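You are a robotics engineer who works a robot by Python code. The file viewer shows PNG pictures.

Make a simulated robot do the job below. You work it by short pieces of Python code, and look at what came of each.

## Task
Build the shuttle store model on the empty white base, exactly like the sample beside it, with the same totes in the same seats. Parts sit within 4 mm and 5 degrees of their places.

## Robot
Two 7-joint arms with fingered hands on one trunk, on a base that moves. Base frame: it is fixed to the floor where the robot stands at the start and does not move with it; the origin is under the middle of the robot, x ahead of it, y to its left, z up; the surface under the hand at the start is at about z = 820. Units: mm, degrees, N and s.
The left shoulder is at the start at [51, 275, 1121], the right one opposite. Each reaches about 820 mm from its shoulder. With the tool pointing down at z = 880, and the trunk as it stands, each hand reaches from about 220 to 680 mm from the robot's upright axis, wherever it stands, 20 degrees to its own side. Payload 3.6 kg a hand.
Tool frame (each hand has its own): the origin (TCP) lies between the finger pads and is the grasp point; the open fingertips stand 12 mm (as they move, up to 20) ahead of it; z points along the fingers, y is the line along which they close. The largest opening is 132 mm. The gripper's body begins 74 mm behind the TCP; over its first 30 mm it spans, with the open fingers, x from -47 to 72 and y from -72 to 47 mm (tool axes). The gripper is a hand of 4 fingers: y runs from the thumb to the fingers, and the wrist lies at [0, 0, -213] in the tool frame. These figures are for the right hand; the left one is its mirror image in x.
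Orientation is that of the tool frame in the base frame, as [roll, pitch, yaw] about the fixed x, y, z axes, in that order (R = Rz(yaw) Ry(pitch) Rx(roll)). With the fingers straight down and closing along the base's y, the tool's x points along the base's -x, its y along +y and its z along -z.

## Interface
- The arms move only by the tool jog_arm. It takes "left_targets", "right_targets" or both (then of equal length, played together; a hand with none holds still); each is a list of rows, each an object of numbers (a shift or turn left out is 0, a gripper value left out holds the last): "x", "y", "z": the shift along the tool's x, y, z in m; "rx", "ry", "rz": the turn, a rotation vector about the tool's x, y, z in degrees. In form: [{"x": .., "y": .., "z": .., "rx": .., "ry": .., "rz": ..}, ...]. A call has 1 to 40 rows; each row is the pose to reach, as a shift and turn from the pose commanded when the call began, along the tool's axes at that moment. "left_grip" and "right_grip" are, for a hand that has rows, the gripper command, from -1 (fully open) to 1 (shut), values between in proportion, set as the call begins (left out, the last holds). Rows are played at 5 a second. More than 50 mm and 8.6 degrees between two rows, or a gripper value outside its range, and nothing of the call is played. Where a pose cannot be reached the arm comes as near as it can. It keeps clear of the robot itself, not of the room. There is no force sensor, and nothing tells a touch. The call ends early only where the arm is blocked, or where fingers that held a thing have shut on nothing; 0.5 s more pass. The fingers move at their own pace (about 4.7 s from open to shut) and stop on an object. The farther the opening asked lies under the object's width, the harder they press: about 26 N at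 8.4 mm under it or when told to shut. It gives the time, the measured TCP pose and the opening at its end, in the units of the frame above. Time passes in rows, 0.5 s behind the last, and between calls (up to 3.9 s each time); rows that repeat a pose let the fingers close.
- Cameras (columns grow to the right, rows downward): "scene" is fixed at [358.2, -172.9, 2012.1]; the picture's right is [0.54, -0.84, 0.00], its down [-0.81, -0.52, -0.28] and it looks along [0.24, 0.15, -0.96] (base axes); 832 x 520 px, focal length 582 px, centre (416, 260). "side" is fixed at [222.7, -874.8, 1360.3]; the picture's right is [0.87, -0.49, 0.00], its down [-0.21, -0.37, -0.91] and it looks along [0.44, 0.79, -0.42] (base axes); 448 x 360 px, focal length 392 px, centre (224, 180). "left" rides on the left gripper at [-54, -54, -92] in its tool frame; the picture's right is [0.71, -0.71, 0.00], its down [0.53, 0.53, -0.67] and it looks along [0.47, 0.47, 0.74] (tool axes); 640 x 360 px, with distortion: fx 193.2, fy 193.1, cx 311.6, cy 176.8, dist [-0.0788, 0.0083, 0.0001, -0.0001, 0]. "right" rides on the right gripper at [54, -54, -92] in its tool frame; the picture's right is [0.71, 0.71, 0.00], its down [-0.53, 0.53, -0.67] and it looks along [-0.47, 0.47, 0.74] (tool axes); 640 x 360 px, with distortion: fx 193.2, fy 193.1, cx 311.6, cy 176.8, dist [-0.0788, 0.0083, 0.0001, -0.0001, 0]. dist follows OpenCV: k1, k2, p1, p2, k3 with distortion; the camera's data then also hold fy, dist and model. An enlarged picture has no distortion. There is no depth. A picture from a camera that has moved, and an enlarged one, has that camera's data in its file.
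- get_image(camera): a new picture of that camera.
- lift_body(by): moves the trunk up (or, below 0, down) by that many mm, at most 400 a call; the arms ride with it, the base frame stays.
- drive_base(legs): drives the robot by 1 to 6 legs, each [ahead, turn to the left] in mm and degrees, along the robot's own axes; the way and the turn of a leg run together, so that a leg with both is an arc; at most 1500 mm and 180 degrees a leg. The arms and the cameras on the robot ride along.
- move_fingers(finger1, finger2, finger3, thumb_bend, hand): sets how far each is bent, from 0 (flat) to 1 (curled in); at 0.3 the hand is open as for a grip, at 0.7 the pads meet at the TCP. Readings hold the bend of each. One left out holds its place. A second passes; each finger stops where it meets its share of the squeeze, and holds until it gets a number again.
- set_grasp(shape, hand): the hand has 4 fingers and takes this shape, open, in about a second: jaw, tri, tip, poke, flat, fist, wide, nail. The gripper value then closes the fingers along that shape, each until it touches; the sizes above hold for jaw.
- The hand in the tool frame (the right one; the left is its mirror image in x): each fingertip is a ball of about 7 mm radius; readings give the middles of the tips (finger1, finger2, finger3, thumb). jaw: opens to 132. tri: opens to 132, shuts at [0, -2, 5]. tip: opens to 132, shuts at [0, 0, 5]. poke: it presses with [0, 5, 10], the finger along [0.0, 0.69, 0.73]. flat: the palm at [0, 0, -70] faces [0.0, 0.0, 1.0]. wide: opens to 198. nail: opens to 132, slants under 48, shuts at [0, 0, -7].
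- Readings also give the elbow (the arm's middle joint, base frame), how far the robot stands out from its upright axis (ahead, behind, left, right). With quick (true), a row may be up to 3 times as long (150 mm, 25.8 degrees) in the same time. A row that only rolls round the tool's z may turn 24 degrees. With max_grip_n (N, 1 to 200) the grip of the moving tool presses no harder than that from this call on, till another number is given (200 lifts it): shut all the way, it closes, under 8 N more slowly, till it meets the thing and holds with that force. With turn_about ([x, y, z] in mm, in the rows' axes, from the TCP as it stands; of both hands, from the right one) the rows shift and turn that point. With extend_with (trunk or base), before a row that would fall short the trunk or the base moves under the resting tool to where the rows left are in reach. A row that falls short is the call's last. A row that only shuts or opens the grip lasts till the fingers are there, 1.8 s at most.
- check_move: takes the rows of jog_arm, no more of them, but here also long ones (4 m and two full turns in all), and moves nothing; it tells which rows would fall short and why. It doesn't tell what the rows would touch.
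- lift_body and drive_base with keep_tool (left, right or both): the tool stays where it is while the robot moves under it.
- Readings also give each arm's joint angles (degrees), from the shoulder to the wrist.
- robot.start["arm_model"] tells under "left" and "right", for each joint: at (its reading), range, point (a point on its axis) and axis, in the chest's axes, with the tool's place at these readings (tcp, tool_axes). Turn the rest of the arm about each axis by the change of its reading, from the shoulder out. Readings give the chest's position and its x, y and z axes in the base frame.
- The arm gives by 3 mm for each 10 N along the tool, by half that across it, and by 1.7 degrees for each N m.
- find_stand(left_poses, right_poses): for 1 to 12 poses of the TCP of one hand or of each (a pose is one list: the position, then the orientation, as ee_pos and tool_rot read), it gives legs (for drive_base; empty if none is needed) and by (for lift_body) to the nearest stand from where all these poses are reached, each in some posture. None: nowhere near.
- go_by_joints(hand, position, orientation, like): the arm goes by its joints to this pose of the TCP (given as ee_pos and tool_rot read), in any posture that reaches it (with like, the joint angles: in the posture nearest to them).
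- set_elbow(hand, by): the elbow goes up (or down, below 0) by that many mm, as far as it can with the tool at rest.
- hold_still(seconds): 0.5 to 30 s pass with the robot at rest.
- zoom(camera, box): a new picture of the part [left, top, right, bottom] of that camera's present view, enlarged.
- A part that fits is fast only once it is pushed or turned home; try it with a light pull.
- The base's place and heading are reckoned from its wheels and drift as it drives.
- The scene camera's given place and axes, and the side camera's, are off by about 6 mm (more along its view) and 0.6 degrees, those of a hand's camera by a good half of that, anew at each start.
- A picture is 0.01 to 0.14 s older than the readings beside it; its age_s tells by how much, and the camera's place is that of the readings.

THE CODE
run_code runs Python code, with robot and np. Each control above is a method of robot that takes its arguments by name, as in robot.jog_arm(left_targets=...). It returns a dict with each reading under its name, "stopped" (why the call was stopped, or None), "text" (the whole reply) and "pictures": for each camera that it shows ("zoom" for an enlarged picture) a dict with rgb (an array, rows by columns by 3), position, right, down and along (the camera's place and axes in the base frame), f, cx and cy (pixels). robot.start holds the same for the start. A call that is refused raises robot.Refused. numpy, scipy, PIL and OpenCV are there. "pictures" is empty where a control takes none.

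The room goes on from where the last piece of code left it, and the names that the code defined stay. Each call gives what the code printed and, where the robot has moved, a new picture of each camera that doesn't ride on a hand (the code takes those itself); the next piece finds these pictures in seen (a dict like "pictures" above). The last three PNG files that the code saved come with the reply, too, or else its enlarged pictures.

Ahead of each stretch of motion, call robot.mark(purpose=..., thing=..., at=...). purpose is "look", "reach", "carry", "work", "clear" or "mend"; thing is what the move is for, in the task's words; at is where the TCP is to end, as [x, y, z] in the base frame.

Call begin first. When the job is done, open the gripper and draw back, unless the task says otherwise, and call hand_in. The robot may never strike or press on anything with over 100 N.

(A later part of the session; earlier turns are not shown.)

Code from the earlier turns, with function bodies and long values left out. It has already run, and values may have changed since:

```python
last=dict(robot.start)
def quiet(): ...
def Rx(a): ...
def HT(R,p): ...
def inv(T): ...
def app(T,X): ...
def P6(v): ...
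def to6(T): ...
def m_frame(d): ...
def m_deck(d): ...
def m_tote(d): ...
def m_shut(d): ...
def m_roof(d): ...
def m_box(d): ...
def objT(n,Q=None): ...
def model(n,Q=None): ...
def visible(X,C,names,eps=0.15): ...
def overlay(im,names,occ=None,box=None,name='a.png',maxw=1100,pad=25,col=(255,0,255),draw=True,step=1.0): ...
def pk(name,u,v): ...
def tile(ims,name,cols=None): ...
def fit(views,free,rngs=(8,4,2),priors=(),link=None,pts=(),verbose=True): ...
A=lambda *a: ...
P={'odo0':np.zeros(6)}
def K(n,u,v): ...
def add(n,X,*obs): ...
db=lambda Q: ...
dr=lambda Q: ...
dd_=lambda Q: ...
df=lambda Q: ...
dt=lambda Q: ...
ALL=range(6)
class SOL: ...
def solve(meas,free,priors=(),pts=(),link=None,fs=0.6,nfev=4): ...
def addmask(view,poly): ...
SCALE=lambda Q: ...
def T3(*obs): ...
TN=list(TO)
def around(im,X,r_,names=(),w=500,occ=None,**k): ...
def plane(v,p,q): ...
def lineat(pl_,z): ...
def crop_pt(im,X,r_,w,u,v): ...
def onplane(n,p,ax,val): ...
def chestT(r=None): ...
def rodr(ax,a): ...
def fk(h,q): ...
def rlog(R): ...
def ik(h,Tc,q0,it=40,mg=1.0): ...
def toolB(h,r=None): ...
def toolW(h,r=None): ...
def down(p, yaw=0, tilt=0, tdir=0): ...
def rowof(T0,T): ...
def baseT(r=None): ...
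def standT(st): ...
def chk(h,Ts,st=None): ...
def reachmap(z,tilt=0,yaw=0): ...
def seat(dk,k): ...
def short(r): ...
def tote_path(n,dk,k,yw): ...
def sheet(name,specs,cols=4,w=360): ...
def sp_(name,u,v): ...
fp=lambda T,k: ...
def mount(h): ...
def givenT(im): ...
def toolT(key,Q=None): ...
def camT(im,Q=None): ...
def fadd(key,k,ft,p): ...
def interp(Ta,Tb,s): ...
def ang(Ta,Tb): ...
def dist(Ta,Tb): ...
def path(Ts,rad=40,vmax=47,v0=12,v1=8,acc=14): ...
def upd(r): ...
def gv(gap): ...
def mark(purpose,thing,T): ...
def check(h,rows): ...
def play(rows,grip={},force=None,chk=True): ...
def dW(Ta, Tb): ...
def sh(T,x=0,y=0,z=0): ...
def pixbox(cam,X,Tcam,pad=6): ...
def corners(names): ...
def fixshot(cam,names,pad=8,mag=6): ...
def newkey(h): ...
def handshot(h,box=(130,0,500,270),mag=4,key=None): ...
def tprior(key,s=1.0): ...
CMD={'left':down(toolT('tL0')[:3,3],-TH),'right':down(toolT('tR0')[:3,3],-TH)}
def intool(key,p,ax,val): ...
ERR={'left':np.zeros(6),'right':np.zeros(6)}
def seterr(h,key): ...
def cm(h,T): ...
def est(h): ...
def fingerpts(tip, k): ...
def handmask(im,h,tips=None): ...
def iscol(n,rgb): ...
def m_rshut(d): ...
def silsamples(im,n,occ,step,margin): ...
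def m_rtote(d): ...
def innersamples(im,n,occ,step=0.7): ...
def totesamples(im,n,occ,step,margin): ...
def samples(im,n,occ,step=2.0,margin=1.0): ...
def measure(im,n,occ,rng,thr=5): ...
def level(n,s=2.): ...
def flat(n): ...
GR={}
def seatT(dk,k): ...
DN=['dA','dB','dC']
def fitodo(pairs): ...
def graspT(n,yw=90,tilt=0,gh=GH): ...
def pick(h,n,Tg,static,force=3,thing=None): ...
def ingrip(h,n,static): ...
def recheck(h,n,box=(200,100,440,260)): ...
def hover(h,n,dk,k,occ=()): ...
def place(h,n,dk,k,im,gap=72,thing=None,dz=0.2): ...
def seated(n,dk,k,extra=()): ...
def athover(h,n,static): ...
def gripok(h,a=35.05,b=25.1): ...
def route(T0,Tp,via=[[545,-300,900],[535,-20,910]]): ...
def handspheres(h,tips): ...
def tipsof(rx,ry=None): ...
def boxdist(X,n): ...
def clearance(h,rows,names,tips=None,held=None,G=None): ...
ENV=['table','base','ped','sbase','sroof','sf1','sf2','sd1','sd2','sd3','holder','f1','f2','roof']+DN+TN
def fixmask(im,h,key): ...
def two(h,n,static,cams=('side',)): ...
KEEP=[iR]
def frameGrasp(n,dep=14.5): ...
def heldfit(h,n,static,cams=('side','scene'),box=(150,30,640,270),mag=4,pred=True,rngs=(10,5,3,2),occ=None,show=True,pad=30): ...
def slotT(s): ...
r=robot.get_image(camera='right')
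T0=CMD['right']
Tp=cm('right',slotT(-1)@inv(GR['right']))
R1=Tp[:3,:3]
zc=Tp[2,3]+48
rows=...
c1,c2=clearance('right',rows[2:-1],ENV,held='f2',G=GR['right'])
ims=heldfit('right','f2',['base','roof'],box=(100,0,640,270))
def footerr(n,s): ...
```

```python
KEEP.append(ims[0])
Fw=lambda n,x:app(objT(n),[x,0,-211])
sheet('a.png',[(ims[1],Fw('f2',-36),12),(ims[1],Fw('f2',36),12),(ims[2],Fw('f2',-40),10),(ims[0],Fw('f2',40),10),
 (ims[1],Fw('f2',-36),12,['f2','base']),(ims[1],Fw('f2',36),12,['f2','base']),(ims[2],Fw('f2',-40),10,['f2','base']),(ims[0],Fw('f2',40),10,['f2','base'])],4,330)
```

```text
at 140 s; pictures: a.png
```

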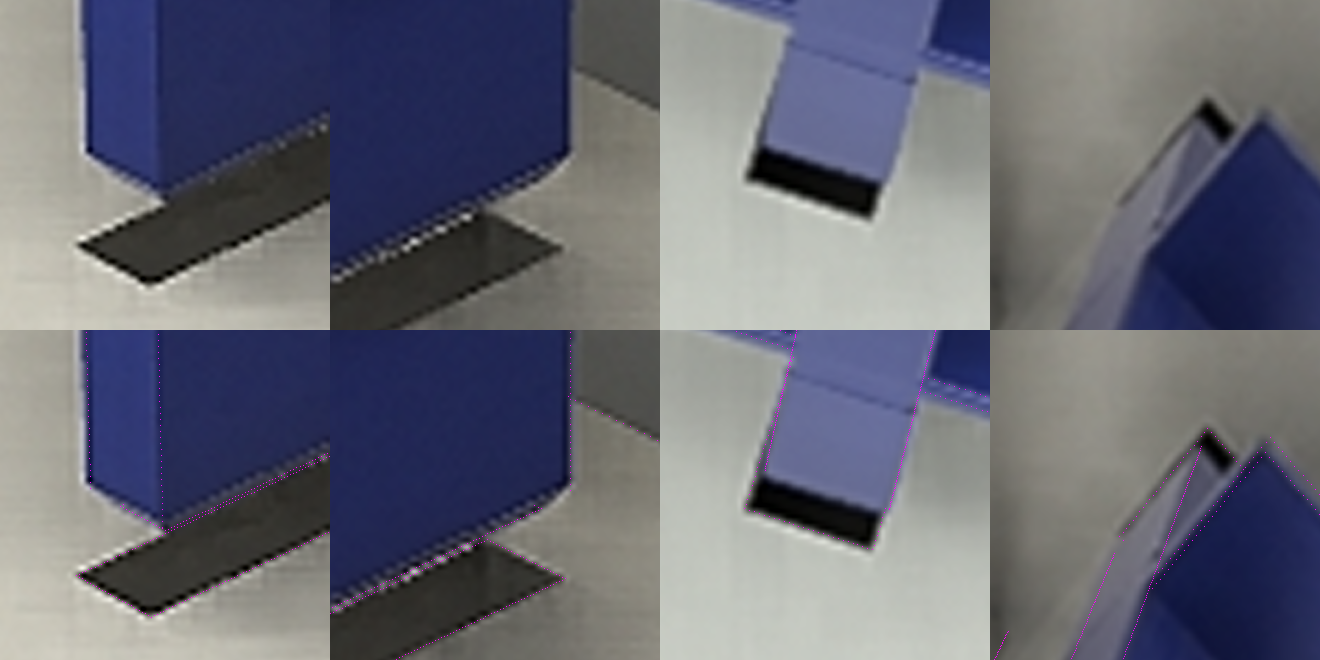

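```python
Tp=cm('right',slotT(-1)@inv(GR['right']))
mark('work','side frame',Tp)
play({'right':[sh(Tp,z=z) for z in(26,24.5,22.5,20,17)]})
ims=heldfit('right','f2',['base','roof'],box=(200,0,640,270),show=False);F=footerr('f2',-1)
assert F[:,2].max()<-3.5
Tp=cm('right',slotT(-1)@inv(GR['right']))
play({'right':[sh(Tp,z=z) for z in(13,8,4,1,-1,-2)]});print(last['right_fingertips'])
ims=heldfit('right','f2',['base','roof'],box=(200,0,640,270));F=footerr('f2',-1)
```

```text
right: 5 rows, t=140.9 read-cmd [-0.02 -0.16  2.74 -0.2  -0.35 -0.08] gap 83.3 elbow [ 413. -437. 1375.] q [ 41. 124. -54. 133. -72.  63.  50.]
   ["right joints allow a turn about the tool's z of: [120.0, -220.0]"]
right/base 212/356 0.18; right/roof 469/501 0.17; right/f2 494/729 0.45; side/f2 782/871 0.24; scene/f2 155/224 0.42
right seen-cmd [ 0.99  0.86  2.62 -0.08 -0.27 -0.02]
f2 [ 608.88 -245.58 1057.3     0.62    0.02   -0.11] in tool [  0.49  -2.14 -11.71 179.1   -0.94 -89.88]
change in hand [ 0.24 -0.32  2.06  0.82  0.4   0.05]
foot ends vs slot [-0.38  1.54 -0.13 -0.38  1.44 -0.16]
Traceback (most recent call last):
  File "code77", line 6, in <module>
    assert F[:,2].max()<-3.5
           ^^^^^^^^^^^^^^^^^
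AssertionError
at 141 s; pictures: scene, side, 2325_zoom.png, 2326_zoom.png, 2327_zoom.png
```

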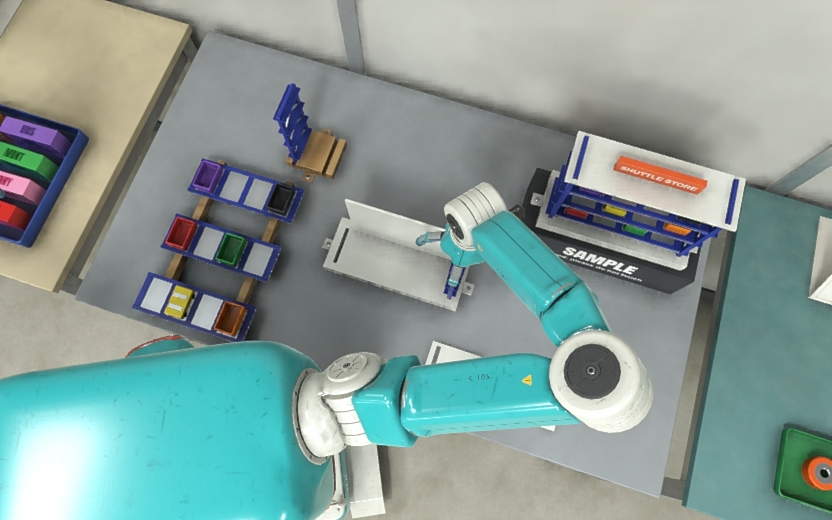

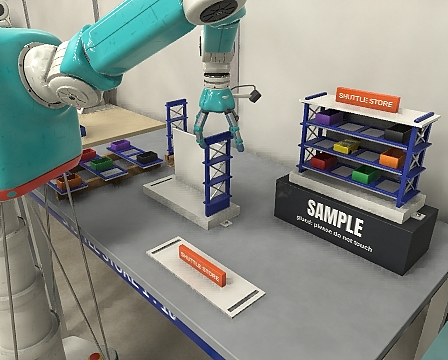

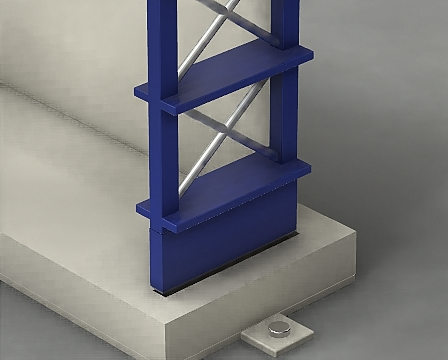

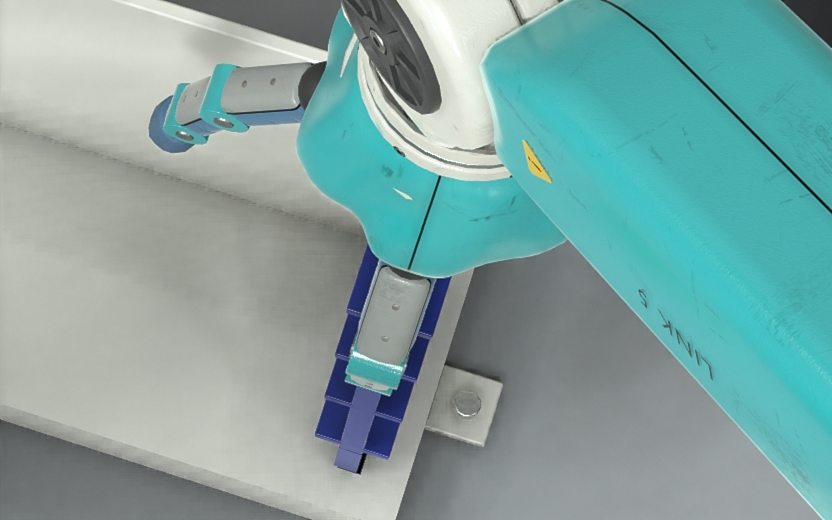

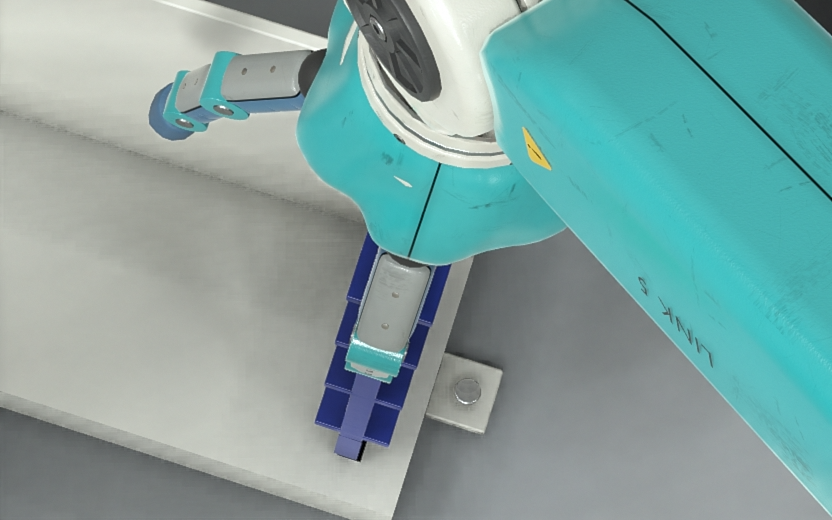

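```python
T0=CMD['right']
mark('mend','side frame',sh(T0,z=4.5))
play({'right':[sh(T0,z=1.5),sh(T0,z=3),sh(T0,z=4.5)]});print(last['right_fingertips'])
ims=heldfit('right','f2',['base','roof'],box=(200,0,640,270),show=False);F=footerr('f2',-1)
def footview(n): sheet('a.png',[(ims[1],Fw(n,-36),12),(ims[1],Fw(n,36),12),(ims[2],Fw(n,-40),10),(ims[0],Fw(n,40),10)],4,250)
footview('f2')
```

```text
right: 3 rows, t=141.7 read-cmd [ 0.19  0.31 -0.16 -0.1  -0.05 -0.07] gap 83.3 elbow [ 412. -438. 1376.] q [ 41. 124. -54. 133. -71.  63.  50.]
   ["right joints allow a turn about the tool's z of: [120.0, -220.0]"]
[[77.8, -1.0, 2.7], [-0.1, 42.3, 5.4], [-75.9, 0.0, 3.7], [0.5, -47.1, 4.7]]
right/base 229/354 0.23; right/roof 476/503 0.18; right/f2 489/730 0.47; side/f2 787/896 0.25; scene/f2 154/234 0.39
right seen-cmd [ 1.11  0.64 -0.47 -0.05 -0.06 -0.01]
f2 [ 609.01 -245.78 1057.33    0.68    0.08   -0.1 ] in tool [  0.5   -2.1  -10.33 179.13  -0.79 -89.88]
change in hand [-0.02  0.02 -1.38  0.04 -0.15 -0.  ]
foot ends vs slot [-0.46  1.58 -0.06 -0.46  1.5  -0.17]
at 142 s; pictures: scene, side, a.png
```

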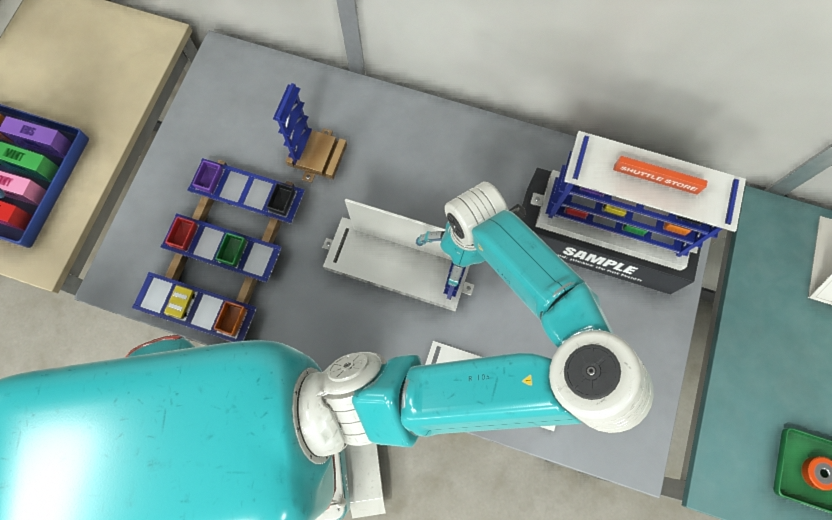

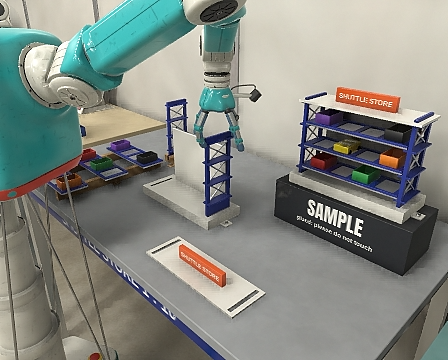

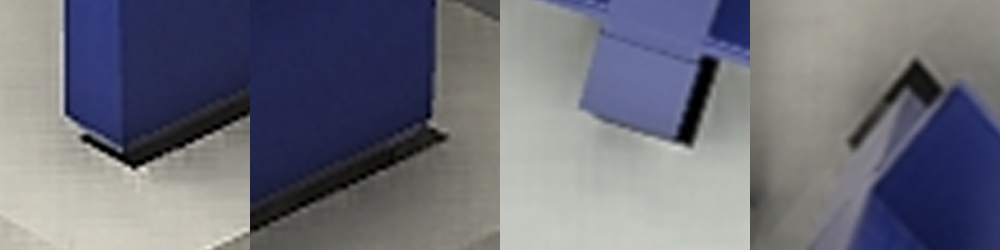

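```python
T0=CMD['right'];T1=sh(HT(Rx(-0.4)@T0[:3,:3],T0[:3,3]),x=0.4,z=1.8)
play({'right':[sh(T0,z=1.8),T1]})
ims=heldfit('right','f2',['base','roof'],box=(200,0,640,270),show=False);F=footerr('f2',-1);footview('f2')
```

```text
right: 2 rows, t=142.3 read-cmd [-1.16 -1.52 -0.06  0.3  -0.05 -0.07] gap 83.3 elbow [ 410. -436. 1381.] q [ 41. 125. -53. 133. -71.  63.  50.]
   ["right joints allow a turn about the tool's z of: [120.0, -220.0]"]
right/base 224/355 0.27; right/roof 478/506 0.19; right/f2 506/737 0.47; side/f2 811/916 0.29; scene/f2 183/353 0.22
right seen-cmd [ 0.38  0.71 -0.51  0.34 -0.09  0.01]
f2 [ 608.72 -245.46 1058.88   -0.13    0.04   -0.12] in tool [  0.26  -2.14 -10.12 178.33  -0.78 -89.85]
change in hand [ 0.05  0.24 -0.21 -0.8  -0.01 -0.03]
foot ends vs slot [-0.62 -1.11  1.46 -0.62 -1.21  1.4 ]
at 142 s; pictures: scene, side, a.png
```

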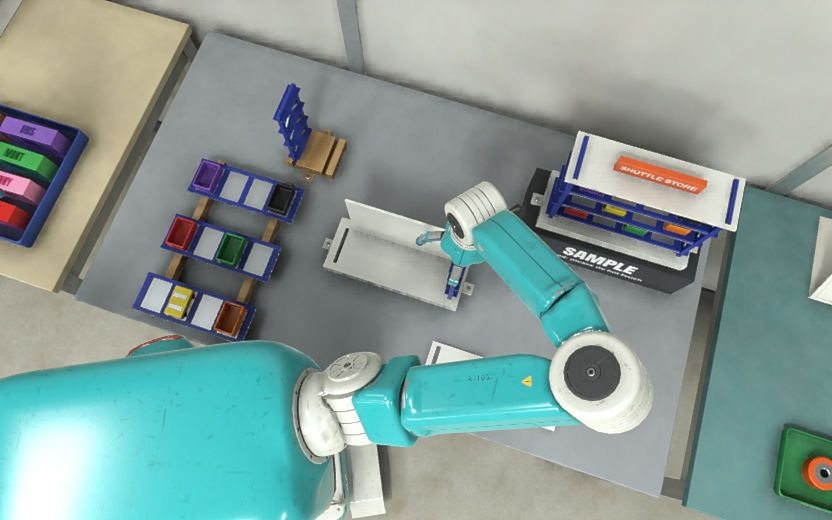

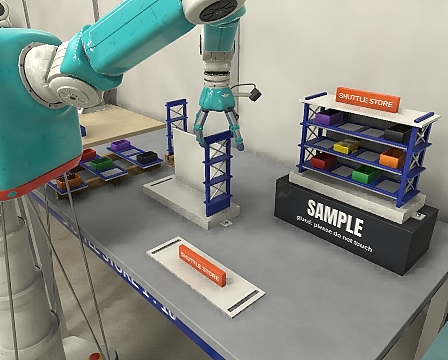

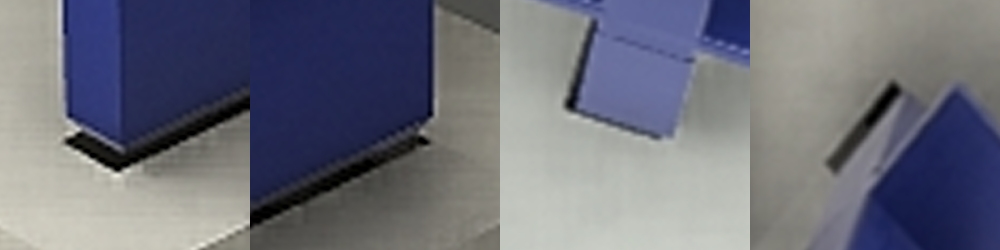

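```python
T0=CMD['right'];m_=F.mean(0)
mark('work','side frame',Tp)
play({'right':[sh(T0,-m_[0]/2,-m_[1]/2,-0.3),sh(T0,-m_[0],-m_[1],-0.8)]})
ims=heldfit('right','f2',['base','roof'],box=(200,0,640,270),show=False);F=footerr('f2',-1);footview('f2')
```

```text
right: 2 rows, t=143.0 read-cmd [-1.62 -0.76  0.74  0.3  -0.05 -0.07] gap 83.3 elbow [ 414. -437. 1378.] q [ 41. 124. -53. 133. -71.  63.  50.]
   ["right joints allow a turn about the tool's z of: [120.0, -220.0]"]
right/base 234/354 0.24; right/roof 475/503 0.20; right/f2 508/732 0.49; side/f2 815/915 0.27; scene/f2 175/227 0.49
right seen-cmd [ 0.77 -0.03 -0.24  0.36 -0.11 -0.  ]
f2 [ 609.67 -245.16 1058.33    0.32    0.03   -0.11] in tool [  0.38  -2.08 -10.1  178.77  -0.78 -89.86]
change in hand [-0.06 -0.11 -0.03  0.44 -0.    0.01]
foot ends vs slot [0.39 0.87 0.89 0.39 0.77 0.85]
at 143 s; pictures: scene, side, a.png
```

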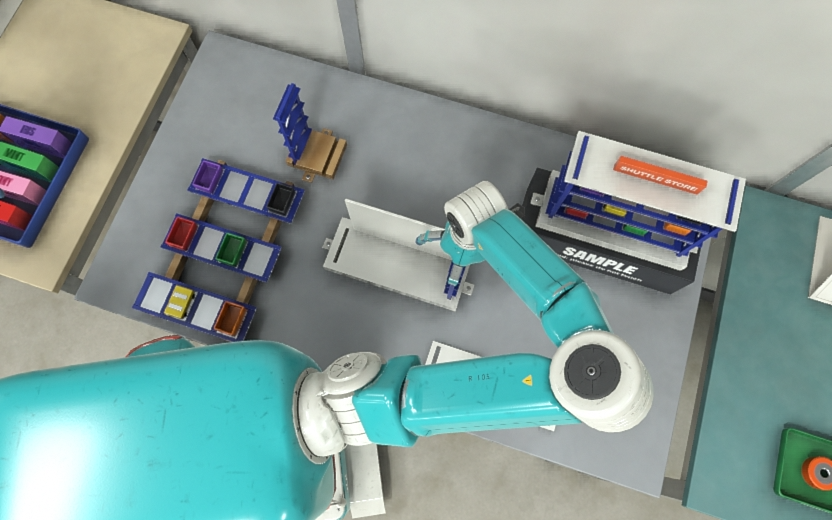

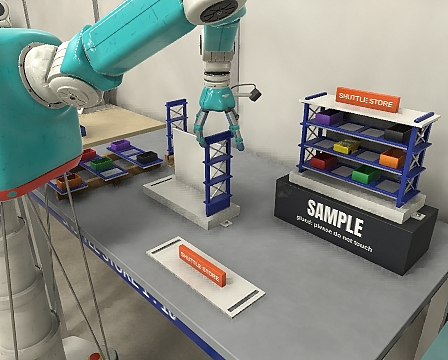

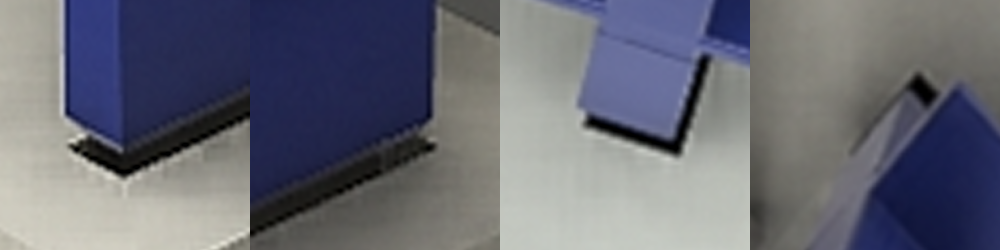

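```python
T0=CMD['right']
play({'right':[sh(T0,-0.2,0.1,-0.8),sh(T0,-0.3,0.2,-1.6),sh(T0,-0.3,0.2,-2.5),sh(T0,-0.3,0.2,-3.6)]})
ims=heldfit('right','f2',['base','roof'],box=(200,0,640,270),show=False);F=footerr('f2',-1);footview('f2')
```

```text
right: 4 rows, t=144.1 read-cmd [-1.35  0.18  0.14  0.3  -0.05 -0.07] gap 83.3 elbow [ 415. -435. 1376.] q [ 40. 124. -54. 133. -72.  63.  51.]
   ["right joints allow a turn about the tool's z of: [120.0, -220.0]"]
right/base 225/352 0.26; right/roof 472/502 0.16; right/f2 503/732 0.50; side/f2 767/874 0.23; scene/f2 177/349 0.30
right seen-cmd [ 0.24  0.52 -0.56  0.34 -0.12 -0.  ]
f2 [ 608.89 -244.31 1054.44   -0.1     0.02   -0.12] in tool [  0.28  -2.14 -10.13 178.36  -0.79 -89.86]
change in hand [ 0.06  0.1   0.04 -0.4   0.01 -0.  ]
foot ends vs slot [-0.37  0.16 -3.   -0.37  0.06 -3.03]
at 144 s; pictures: scene, side, a.png
```

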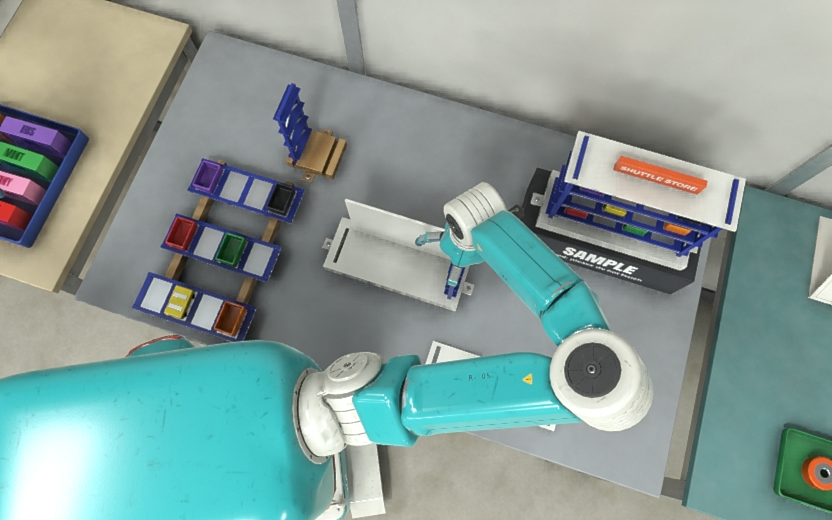

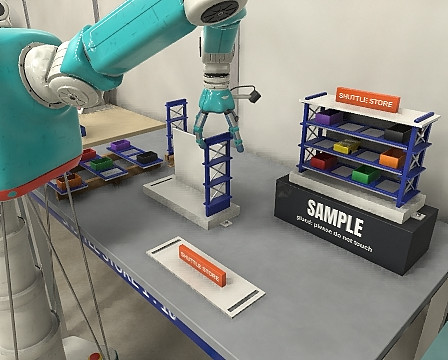

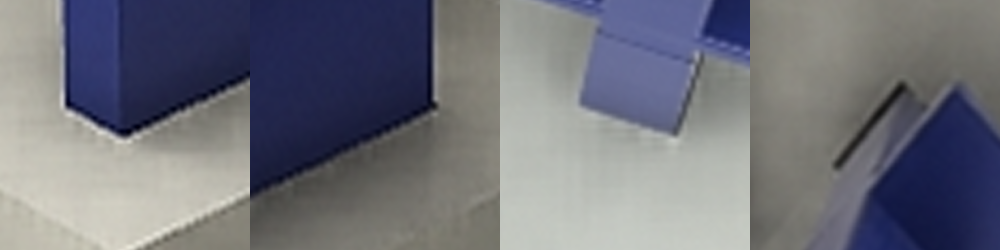

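```python
T0=CMD['right']
play({'right':[sh(T0,0.3,-0.3,-z) for z in(2.5,6.5,11,15,18,20,21.5,22.5)]});print(last['right_fingertips'])
ims=heldfit('right','f2',['base','roof'],box=(200,0,640,270),show=False);F=footerr('f2',-1);quiet()
```

```text
right: 8 rows, t=145.9 read-cmd [ 0.5   0.47  2.54  0.4  -0.15 -0.17] gap 83.3 elbow [ 423. -438. 1369.] q [ 38. 122. -55. 133. -76.  60.  52.]
   ["right joints allow a turn about the tool's z of: [120.0, -220.0]"]
[[77.8, -1.0, 2.7], [-0.1, 42.3, 5.4], [-75.9, 0.0, 3.7], [0.5, -47.1, 4.7]]
right/base 218/331 0.28; right/roof 478/506 0.16; right/f2 484/725 0.48; side/f2 754/857 0.23; scene/f2 145/320 0.28
right seen-cmd [ 0.52  0.95  1.91  0.35 -0.21  0.  ]
f2 [ 609.45 -244.12 1035.36   -0.16   -0.     -0.14] in tool [  0.19  -2.14 -11.07 178.29  -0.86 -89.82]
change in hand [-0.02  0.06  0.94 -0.08  0.07 -0.03]
foot ends vs slot [  0.28   0.13 -22.1    0.28  -0.01 -22.09]
at 146 s; pictures: scene, side, q.png
```

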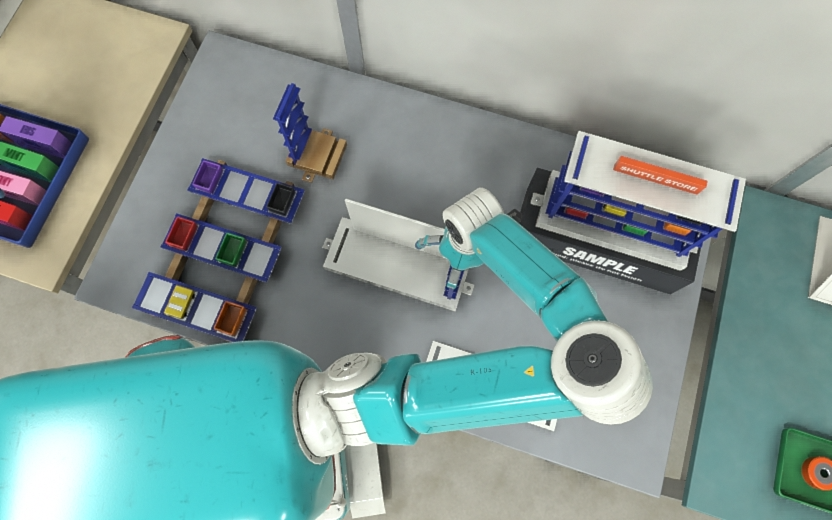

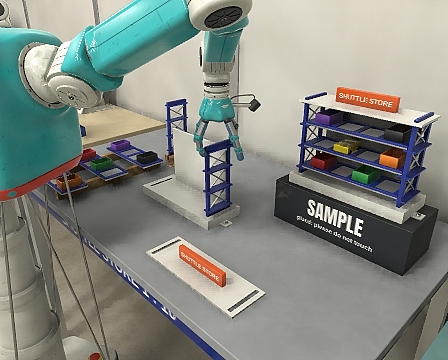

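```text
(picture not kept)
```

```python
Thome=CMD['right'].copy()
play({'right':[sh(Thome,z=2.5),sh(Thome,z=5.5)]})
ims=heldfit('right','f2',['base','roof'],box=(200,0,640,270),show=False);F=footerr('f2',-1);quiet()
```

```text
right: 2 rows, t=146.6 read-cmd [-0.48 -0.63  2.24  0.3  -0.05 -0.07] gap 83.4 elbow [ 422. -437. 1371.] q [ 39. 122. -54. 133. -75.  61.  52.]
   ["right joints allow a turn about the tool's z of: [120.0, -220.0]"]
right/base 224/334 0.29; right/roof 475/504 0.17; right/f2 496/728 0.49; side/f2 754/860 0.22; scene/f2 156/336 0.31
right seen-cmd [ 0.61  1.25  0.77  0.39 -0.09  0.01]
f2 [ 609.5  -243.8  1038.74   -0.25    0.03   -0.12] in tool [  0.19  -2.07 -10.1  178.16  -0.77 -89.84]
change in hand [-0.06  0.03 -0.98 -0.13 -0.09  0.01]
foot ends vs slot [  0.21   0.1  -18.7    0.21  -0.01 -18.74]
at 147 s; pictures: scene, side, q.png
```

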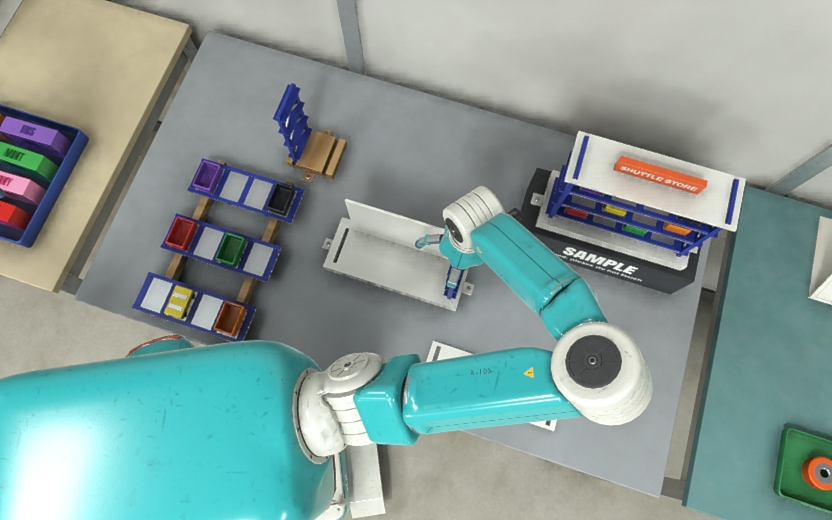

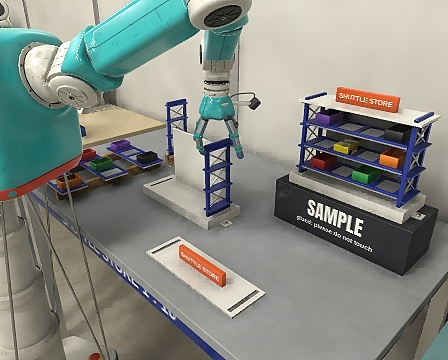

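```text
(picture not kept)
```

```python
play({'right':[sh(Thome,y=-0.8,z=3),sh(Thome,y=-1.6,z=0.5),sh(Thome,y=-1.8,z=-1.5)]})
ims=heldfit('right','f2',['base','roof'],box=(200,0,640,270),show=False);F=footerr('f2',-1)
T1=sh(Thome,y=-1.8,z=1)
mark('clear','side frame',T1)
play({'right':[T1]*3},{'right':gv(100)});print(last['right_fingertips'])
a_=fixshot('side',['f2']);b_=fixshot('scene',['f2']);iR=handshot('right',(200,0,640,270),4)
for x in(a_,b_):fixmask(x,'right',iR['key'])
fit([(iR,['base','roof'],['f2'])],{iR['key']:ALL},(8,4,2),[tprior(iR['key'])],verbose=False)
fit([(x,['f2'],['base']) for x in(a_,b_,iR)],{'f2':ALL},(8,4,2));print(dW(objT('f2'),slotT(-1)));footerr('f2',-1);quiet()
```

```text
right: 3 rows, t=147.4 read-cmd [-0.04  0.86  3.74  0.3  -0.25 -0.08] gap 83.4 elbow [ 426. -439. 1368.] q [ 38. 122. -55. 133. -76.  60.  52.]
   ["right joints allow a turn about the tool's z of: [120.0, -220.0]"]
right/base 192/327 0.21; right/roof 477/503 0.19; right/f2 471/722 0.47; side/f2 749/854 0.22; scene/f2 154/269 0.41
right seen-cmd [ 0.48  1.55  2.89  0.35 -0.29 -0.01]
f2 [ 609.45 -245.43 1035.38    0.19    0.02   -0.09] in tool [  0.28  -2.21 -11.61 178.64  -0.96 -89.88]
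change in hand [ 0.12 -0.14  1.51  0.48  0.19  0.05]
foot ends vs slot [  0.21   0.07 -22.07   0.21   0.01 -22.09]
right: 3 rows, t=148.5 read-cmd [-0.71 -0.63 -0.06  0.4  -0.05  0.13] gap 104.0 elbow [ 423. -436. 1368.] q [ 38. 122. -55. 133. -76.  60.  52.]
   ["right joints allow a turn about the tool's z of: [120.0, -220.0]"]
[[87.8, 0.6, -2.2], [0.1, 54.9, 4.6], [-87.1, -0.5, -1.5], [0.0, -58.2, 5.9]]
side/f2 800/908 0.26; scene/f2 79/184 0.56; right/f2 300/775 0.66
[ 0.63 -3.35 -0.31  1.02  0.08  0.26]
foot ends vs slot [  0.31   0.23 -22.22   0.31   0.6  -22.34]
at 148 s; pictures: scene, side, q.png
```

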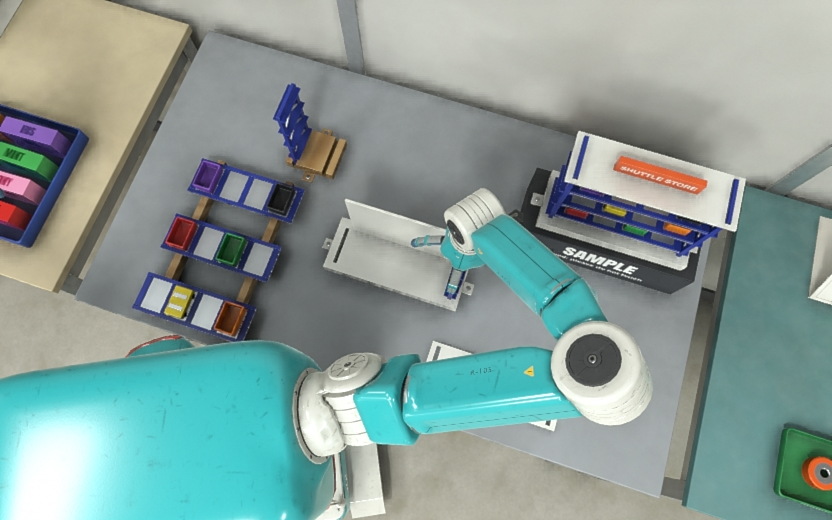

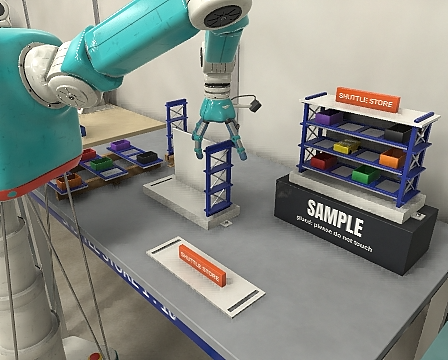

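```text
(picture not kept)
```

```python
ERR['right']=A(1.2,1.0,0,0.35,-0.1,0.05)
T0=CMD['right'];Tg=frameGrasp('f1');Tc=cm('right',Tg)
rows=path([T0,sh(T0,z=48),sh(Tc,z=50),sh(Tc,z=24)],25)
c_=clearance('right',rows,ENV);assert min(c_.values())>4
mark('reach','second side frame',Tg)
play({'right':rows});print(last['right_fingertips'])
iR=handshot('right',(150,0,640,280),4)
a_=fixshot('side',['f2']);b_=fixshot('scene',['f2'])
fit([(x,['f2'],['base']) for x in(a_,b_)],{'f2':ALL},(8,4,2));print(dW(objT('f2'),slotT(-1)));footerr('f2',-1)
fit([(iR,['base','f1']+DN,TN+['holder'])],{iR['key']:ALL},(12,6,3,2),[tprior(iR['key'])]);seterr('right',iR['key']);KEEP.append(iR)
Tc=cm('right',Tg)
play({'right':path([CMD['right'],Tc])})
play({'right':[Tc]},{'right':1},force=6);print(last['right_fingertips'],last['right_bend'])
ims=heldfit('right','f1',['base']+DN,pred=False)
```

```text
hand clear {'base': 18.3, 'f1': 12.9, 'f2': 8.0}
right: 18 rows, t=152.7 read-cmd [ 0.82 -0.44  1.6   0.35  0.1   0.11] gap 99.5 elbow [ 617.  -62. 1240.] q [ 87.  28. -63.  43. -97.  96.  57.]
   ["right joints allow a turn about the tool's z of: [110.0, -230.0]"]
[[90.2, -0.1, -3.9], [-0.1, 55.2, 4.4], [-95.1, 0.0, -9.7], [0.0, -56.8, 5.4]]
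side/f2 810/930 0.20; scene/f2 431/615 0.37
[ 0.21 -4.02 -0.06  1.17  0.03  0.02]
foot ends vs slot [  0.12   0.3  -22.     0.12   0.33 -22.03]
right/base 162/181 0.15; right/f1 564/765 0.48; right/dA 7/10 0.26; right/dB 311/355 0.28; right/dC 343/545 0.32
right seen-cmd [ 0.81  0.06  0.37  0.44 -0.12  0.16]
right: 3 rows, t=153.6 read-cmd [-0.04 -2.5   0.57  0.04  0.09 -0.08] gap 99.5 elbow [ 614.  -63. 1232.] q [ 85.  27. -64.  42. -98.  94.  57.]
   ["right joints allow a turn about the tool's z of: [110.0, -230.0]"]
right: 1 rows, t=155.5 read-cmd [-0.11 -2.38  0.67  0.04  0.09 -0.08] gap 75.4 elbow [ 614.  -63. 1232.] q [ 85.  27. -64.  42. -98.  94.  57.]
   ["right joints allow a turn about the tool's z of: [110.0, -230.0]"]
[[90.2, -0.1, -3.9], [-0.7, 42.7, 5.6], [-88.9, 0.8, -3.2], [-0.4, -47.4, 5.2]] [0.13, 0.49, 0.13, 0.45]
right/base 62/151 0.59; right/dB 182/229 0.51; right/dC 222/439 0.47; right/f1 288/715 0.82; side/f1 607/644 0.23; scene/f1 336/689 0.57
right seen-cmd [ 1.71 -1.84  1.55  0.13 -0.09 -0.02]
f1 [ 801.32  162.15 1035.8     2.16    0.36   -0.15] in tool [  -0.45   -0.83   -8.93 -177.53   -0.33  -90.14]
at 156 s; pictures: scene, side, a.png
```

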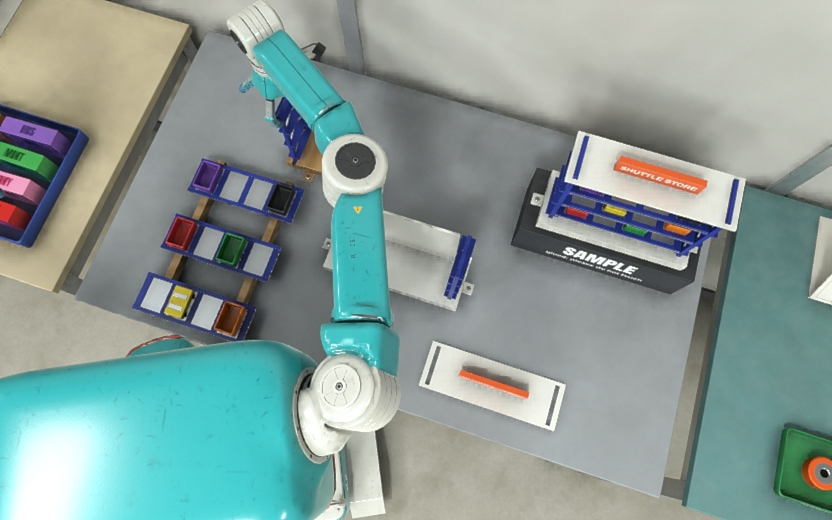

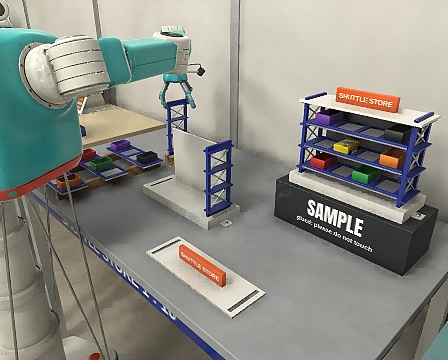

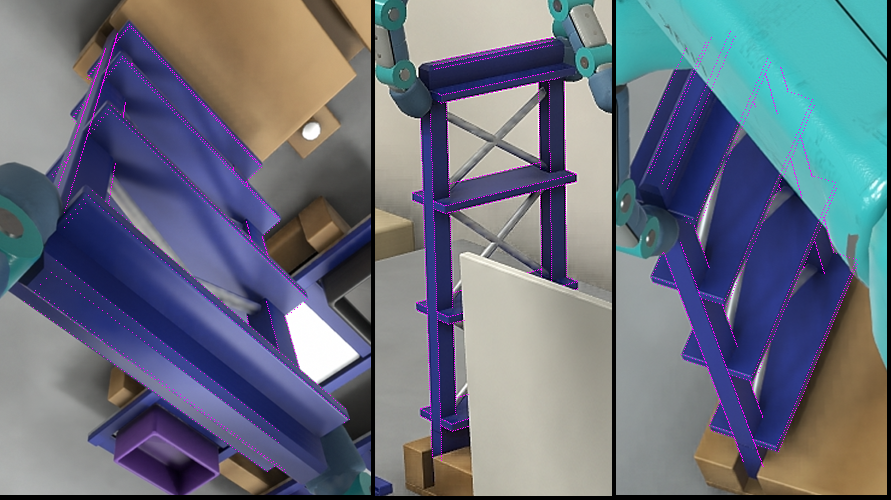

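```python
key=ims[0]['key'];P[key]=np.zeros(6);occ=ENV[1:]
fit([(ims[0],['base']+DN,occ)],{key:ALL},(8,6,4,4,3,2),[tprior(key,0.6)])
P['f1']=A(802,162.5,1035.5,2.0,0.55,-0.1)
fit([(ims[0],['base']+DN,occ)]+[(x,['f1'],occ) for x in ims],{'f1':ALL,key:ALL},(6,4,4,3,3,2),[tprior(key,0.6)]);seterr('right',key)
GR['right']=inv(toolT(key))@objT('f1');print(P['f1'],to6(GR['right']))
quiet()
```

```text
right/base 89/151 0.46; right/dB 175/229 0.54; right/dC 222/441 0.39
right/base 121/149 0.23; right/dB 211/229 0.19; right/dC 282/438 0.33; right/f1 505/702 0.46; side/f1 610/639 0.14; scene/f1 463/687 0.42
right seen-cmd [ 0.73 -0.37  0.18  0.13 -0.04 -0.02]
[ 802.1   163.16 1035.48    1.91    0.56    0.01] [   0.02   -2.59   -9.98 -177.78   -0.49  -90.3 ]
at 156 s; pictures: q.png
```

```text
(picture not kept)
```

```python
def heldfit(h,n,static,cams=('side','scene'),box=(150,30,640,270),mag=4,pred=True,rngs=(10,6,4,4,3,2),occ=None,show=True,pad=30):
    im=handshot(h,box,mag);key=im['key'];occ=[e for e in ENV if e!='table'] if occ is None else occ
    if pred:P[n]=to6(toolT(key)@GR[h]);ride(n)
    fit([(im,static,occ)],{key:ALL},(12,8,5,4,3,2),[tprior(key,0.8)],verbose=False)
    if pred:P[n]=to6(toolT(key)@GR[h]);ride(n)
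    ims=[im]+[fixmask(fixshot(c_,[n],10),h,key) for c_ in cams];p0=P[n].copy();pr=(n,p0,[4,4,4,4,4,4])
    fit([(x,[n],occ) for x in ims],{n:ALL},rngs,[pr],verbose=False);ride(n)
    s=fit([(im,static,occ)]+[(x,[n],occ) for x in ims],{n:ALL,key:ALL},(4,3,3,2),[pr,tprior(key)]);seterr(h,key);ride(n)
    G=inv(toolT(key))@objT(n);print(n,P[n],'in tool',to6(G))
    if pred: print('change in hand',to6(inv(GR[h])@G))
    GR[h]=G
    if show: tile([overlay(x,[n],occ=occ,name=None,maxw=620,pad=pad) for x in ims],'a.png')
    return ims
LOAD=dict(dB=dict(red=1,green=3),dA=dict(shuttle=2,orange=4),dC=dict(purple=1,black=4))
ON={t:inv(objT(dk))@objT(t) for dk in LOAD for t in LOAD[dk]}
def ride(dk):
    for t in LOAD.get(dk,()):P[t]=to6(objT(dk)@ON[t])
def shape(T0,rows):
    R_=[T0]*4+rows+[rows[-1]]*4
    return [interp(interp(R_[k],R_[k+4],0.5),R_[k+2],0.5) for k in range(len(rows)+4)]
ERR['right']=A(0.6,0.8,0,0.25,-0.05,0)
T0=CMD['right'];Tp=cm('right',slotT(1)@inv(GR['right']));R1=Tp[:3,:3];zc=Tp[2,3]+60
rows=path([T0,HT(R1,T0[:3,3]+[-1.5,6.4,8]),HT(R1,T0[:3,3]+[-1.5,6.4,60]),HT(R1,[730,85,zc]),HT(R1,[600,40,zc]),sh(Tp,z=35,x=-3),sh(Tp,z=24.2)],[4,20,60,40,10],vmax=36,v0=6,v1=3)
rows=shape(T0,rows)
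c1,c2=clearance('right',rows[7:-5],ENV,held='f1',G=GR['right']);print(len(rows),np.array([T[:3,3]-T0[:3,3] for T in rows[:9]]).T)
assert min(c2.values())>3
mark('carry','second side frame',Tp)
play({'right':rows});print(last['right_fingertips'])
ims=heldfit('right','f1',['base','roof']+DN,box=(150,0,640,270),show=False);F=footerr('f1',1);print('top',dW(objT('f1'),slotT(1)));footview('f1')
```

```text
hand clear {}
load clear {'table': 38.2, 'base': 6.8, 'holder': 38.1, 'dC': 27.5, 'black': 27.7}
27 [[ -0.14  -0.35  -0.65  -1.08  -1.77  -4.98  -9.89 -20.39 -33.58]
 [  0.59   1.51   2.78   4.63   4.75   1.89  -4.19 -16.94 -31.63]
 [  0.74   2.24   6.57  13.28  24.13  34.84  46.52  53.84  58.26]]
right: 27 rows, t=161.1 read-cmd [ 0.44  0.93  0.54  0.07  0.05 -0.01] gap 84.7 elbow [ 618. -276. 1242.] q [ 71.  65. -59. 123. -87.  96.  99.]
   ["right joints allow a turn about the tool's z of: [70.0, -270.0]"]
[[75.2, 0.2, 4.4], [-0.7, 42.7, 5.6], [-76.1, 0.5, 4.4], [-0.4, -47.4, 5.2]]
right/base 191/233 0.15; right/roof 315/320 0.16; right/dA 439/476 0.28; right/dB 191/244 0.46; right/dC 120/157 0.52; right/f1 418/633 0.55; side/f1 819/916 0.26; scene/f1 406/518 0.27
right seen-cmd [ 0.85  0.19 -0.39  0.17  0.05  0.01]
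f1 [ 609.42    4.31 1059.94    0.07   -0.19   -0.17] in tool [   0.36   -2.38  -10.64 -177.63   -0.2   -90.15]
change in hand [-0.21 -0.31  0.67  0.15 -0.29 -0.14]
foot ends vs slot [ 0.75 -0.58  2.35  0.75 -0.76  2.61]
top [ 0.05 -0.91 24.48  0.07 -0.19 -0.13]
at 161 s; pictures: scene, side, a.png
```

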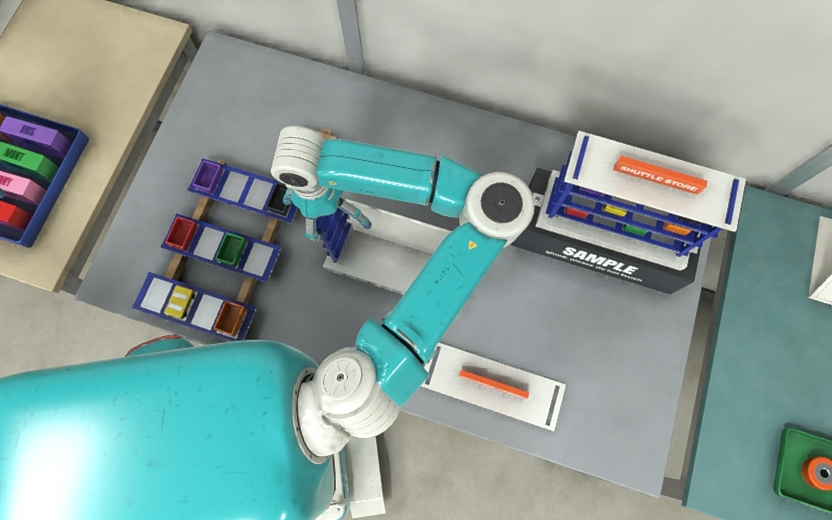

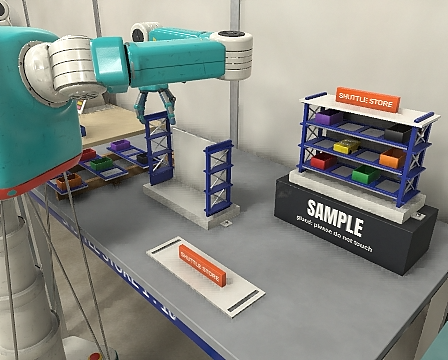

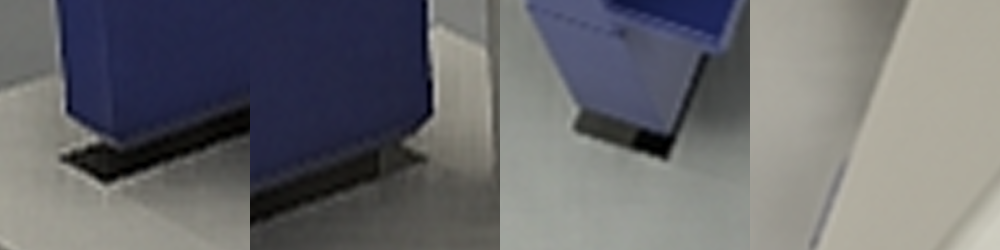

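```python
KEEP.append(ims[0])
T0=CMD['right']
mark('work','second side frame',Tp)
play({'right':[sh(T0,-0.2,0.25,-0.4),sh(T0,-0.5,0.55,-0.9),sh(T0,-0.7,0.75,-1.5),sh(T0,-0.7,0.75,-2.3),sh(T0,-0.7,0.75,-3.2),sh(T0,-0.7,0.75,-4.2),sh(T0,-0.7,0.75,-5.2)]})
ims=heldfit('right','f1',['base','roof']+DN,box=(200,0,640,270),show=False);F=footerr('f1',1);print('top',dW(objT('f1'),slotT(1)));footview('f1')
if F[:,2].max()<-1.8:
    T0=CMD['right'];d_=dW(objT('f1'),slotT(1));D_=d_[2]
    play({'right':[sh(T0,-d_[0]*min(1,z/8),(1.0-d_[1])*z/(D_+3.5),-z) for z in(2.5,6.5,11,15,D_-1,D_+1,D_+2.5,D_+3.5)]})
    ims=heldfit('right','f1',['base','roof']+DN,box=(200,0,640,270),show=False);F=footerr('f1',1);print('top',dW(objT('f1'),slotT(1)))
```

```text
right: 7 rows, t=162.7 read-cmd [-0.68 -0.1   0.84  0.07  0.05 -0.01] gap 84.7 elbow [ 622. -276. 1240.] q [ 71.  65. -60. 123. -87.  96. 100.]
   ["right joints allow a turn about the tool's z of: [70.0, -270.0]"]
right/base 176/198 0.20; right/roof 299/314 0.16; right/dA 447/483 0.28; right/dB 184/246 0.51; right/dC 72/108 0.62; right/f1 392/600 0.57; side/f1 775/870 0.26; scene/f1 418/518 0.30
right seen-cmd [0.57 0.36 0.72 0.17 0.05 0.05]
f1 [ 608.41    5.16 1055.96    0.     -0.24   -0.18] in tool [   0.43   -2.34  -10.75 -177.7    -0.15  -90.1 ]
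change in hand [-0.04 -0.07  0.11 -0.07 -0.05 -0.04]
foot ends vs slot [-0.06  0.05 -1.66 -0.06 -0.15 -1.33]
top [-0.96 -0.06 20.5   0.   -0.24 -0.14]
at 163 s; pictures: scene, side, a.png
```

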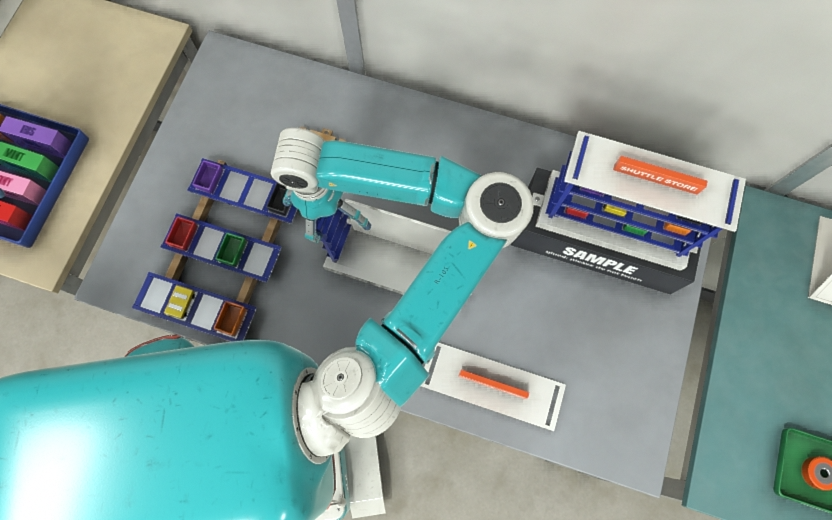

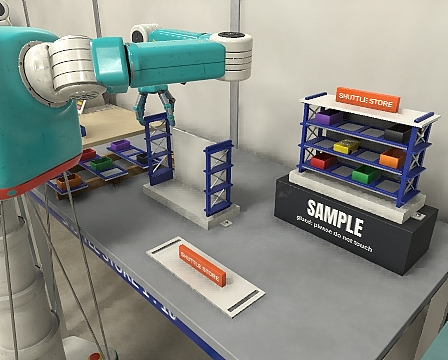

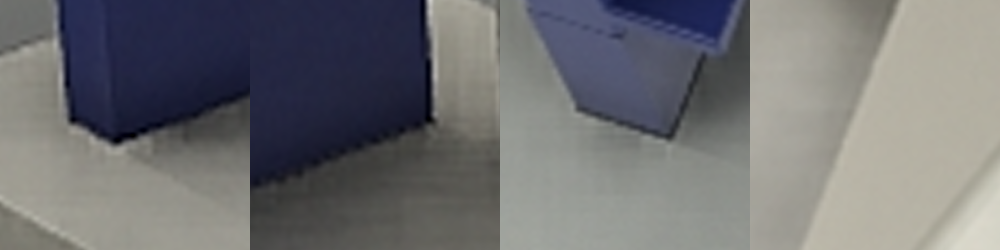

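```python
T0=CMD['right'];d_=dW(objT('f1'),slotT(1));D_=d_[2]
play({'right':[sh(T0,-d_[0]*min(1,z/8),(1.0-d_[1])*z/(D_+3),-z) for z in(2,5.5,10,15,D_-1.5,D_+0.5,D_+2,D_+3)]})
ims=heldfit('right','f1',['base','roof']+DN,box=(200,0,640,270),show=False);F=footerr('f1',1);d_=dW(objT('f1'),slotT(1));print('top',d_)
assert abs(d_[2])<0.5
T1=sh(CMD['right'],z=1,y=float(np.clip(0.9-d_[1],0,1.5)))
mark('clear','second side frame',T1)
play({'right':[T1]*3},{'right':gv(100)});print(last['right_fingertips']);quiet()
```

```text
right: 8 rows, t=164.5 read-cmd [-0.26  0.26  4.34  0.17 -0.15  0.  ] gap 84.5 elbow [ 621. -274. 1228.] q [ 69.  64. -61. 123. -91.  94. 100.]
   ["right joints allow a turn about the tool's z of: [70.0, -270.0]"]
right/base 165/196 0.20; right/roof 288/303 0.15; right/dA 430/477 0.32; right/dB 221/273 0.59; right/dC 57/81 0.78; right/f1 405/602 0.53; side/f1 769/850 0.24; scene/f1 394/500 0.32
right seen-cmd [ 0.21  1.59  2.6   0.25 -0.08  0.03]
f1 [ 609.42    7.78 1035.41   -0.77   -0.02   -0.12] in tool [   0.14   -2.79  -11.83 -178.55   -0.5   -90.2 ]
change in hand [ 0.45  0.33  1.07 -0.85  0.36  0.08]
foot ends vs slot [  0.12  -0.26 -22.04   0.12  -0.36 -22.02]
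top [ 0.05  2.56 -0.05 -0.78 -0.02 -0.07]
right: 3 rows, t=165.5 read-cmd [-0.21  0.05  0.84  0.07 -0.05 -0.  ] gap 101.4 elbow [ 622. -273. 1226.] q [ 69.  64. -61. 123. -91.  94.  99.]
   ["right joints allow a turn about the tool's z of: [70.0, -270.0]"]
[[84.3, 0.6, 0.2], [0.0, 55.1, 5.4], [-85.3, 0.3, -1.2], [-0.1, -57.5, 5.1]]
at 165 s; pictures: scene, side, q.png
```

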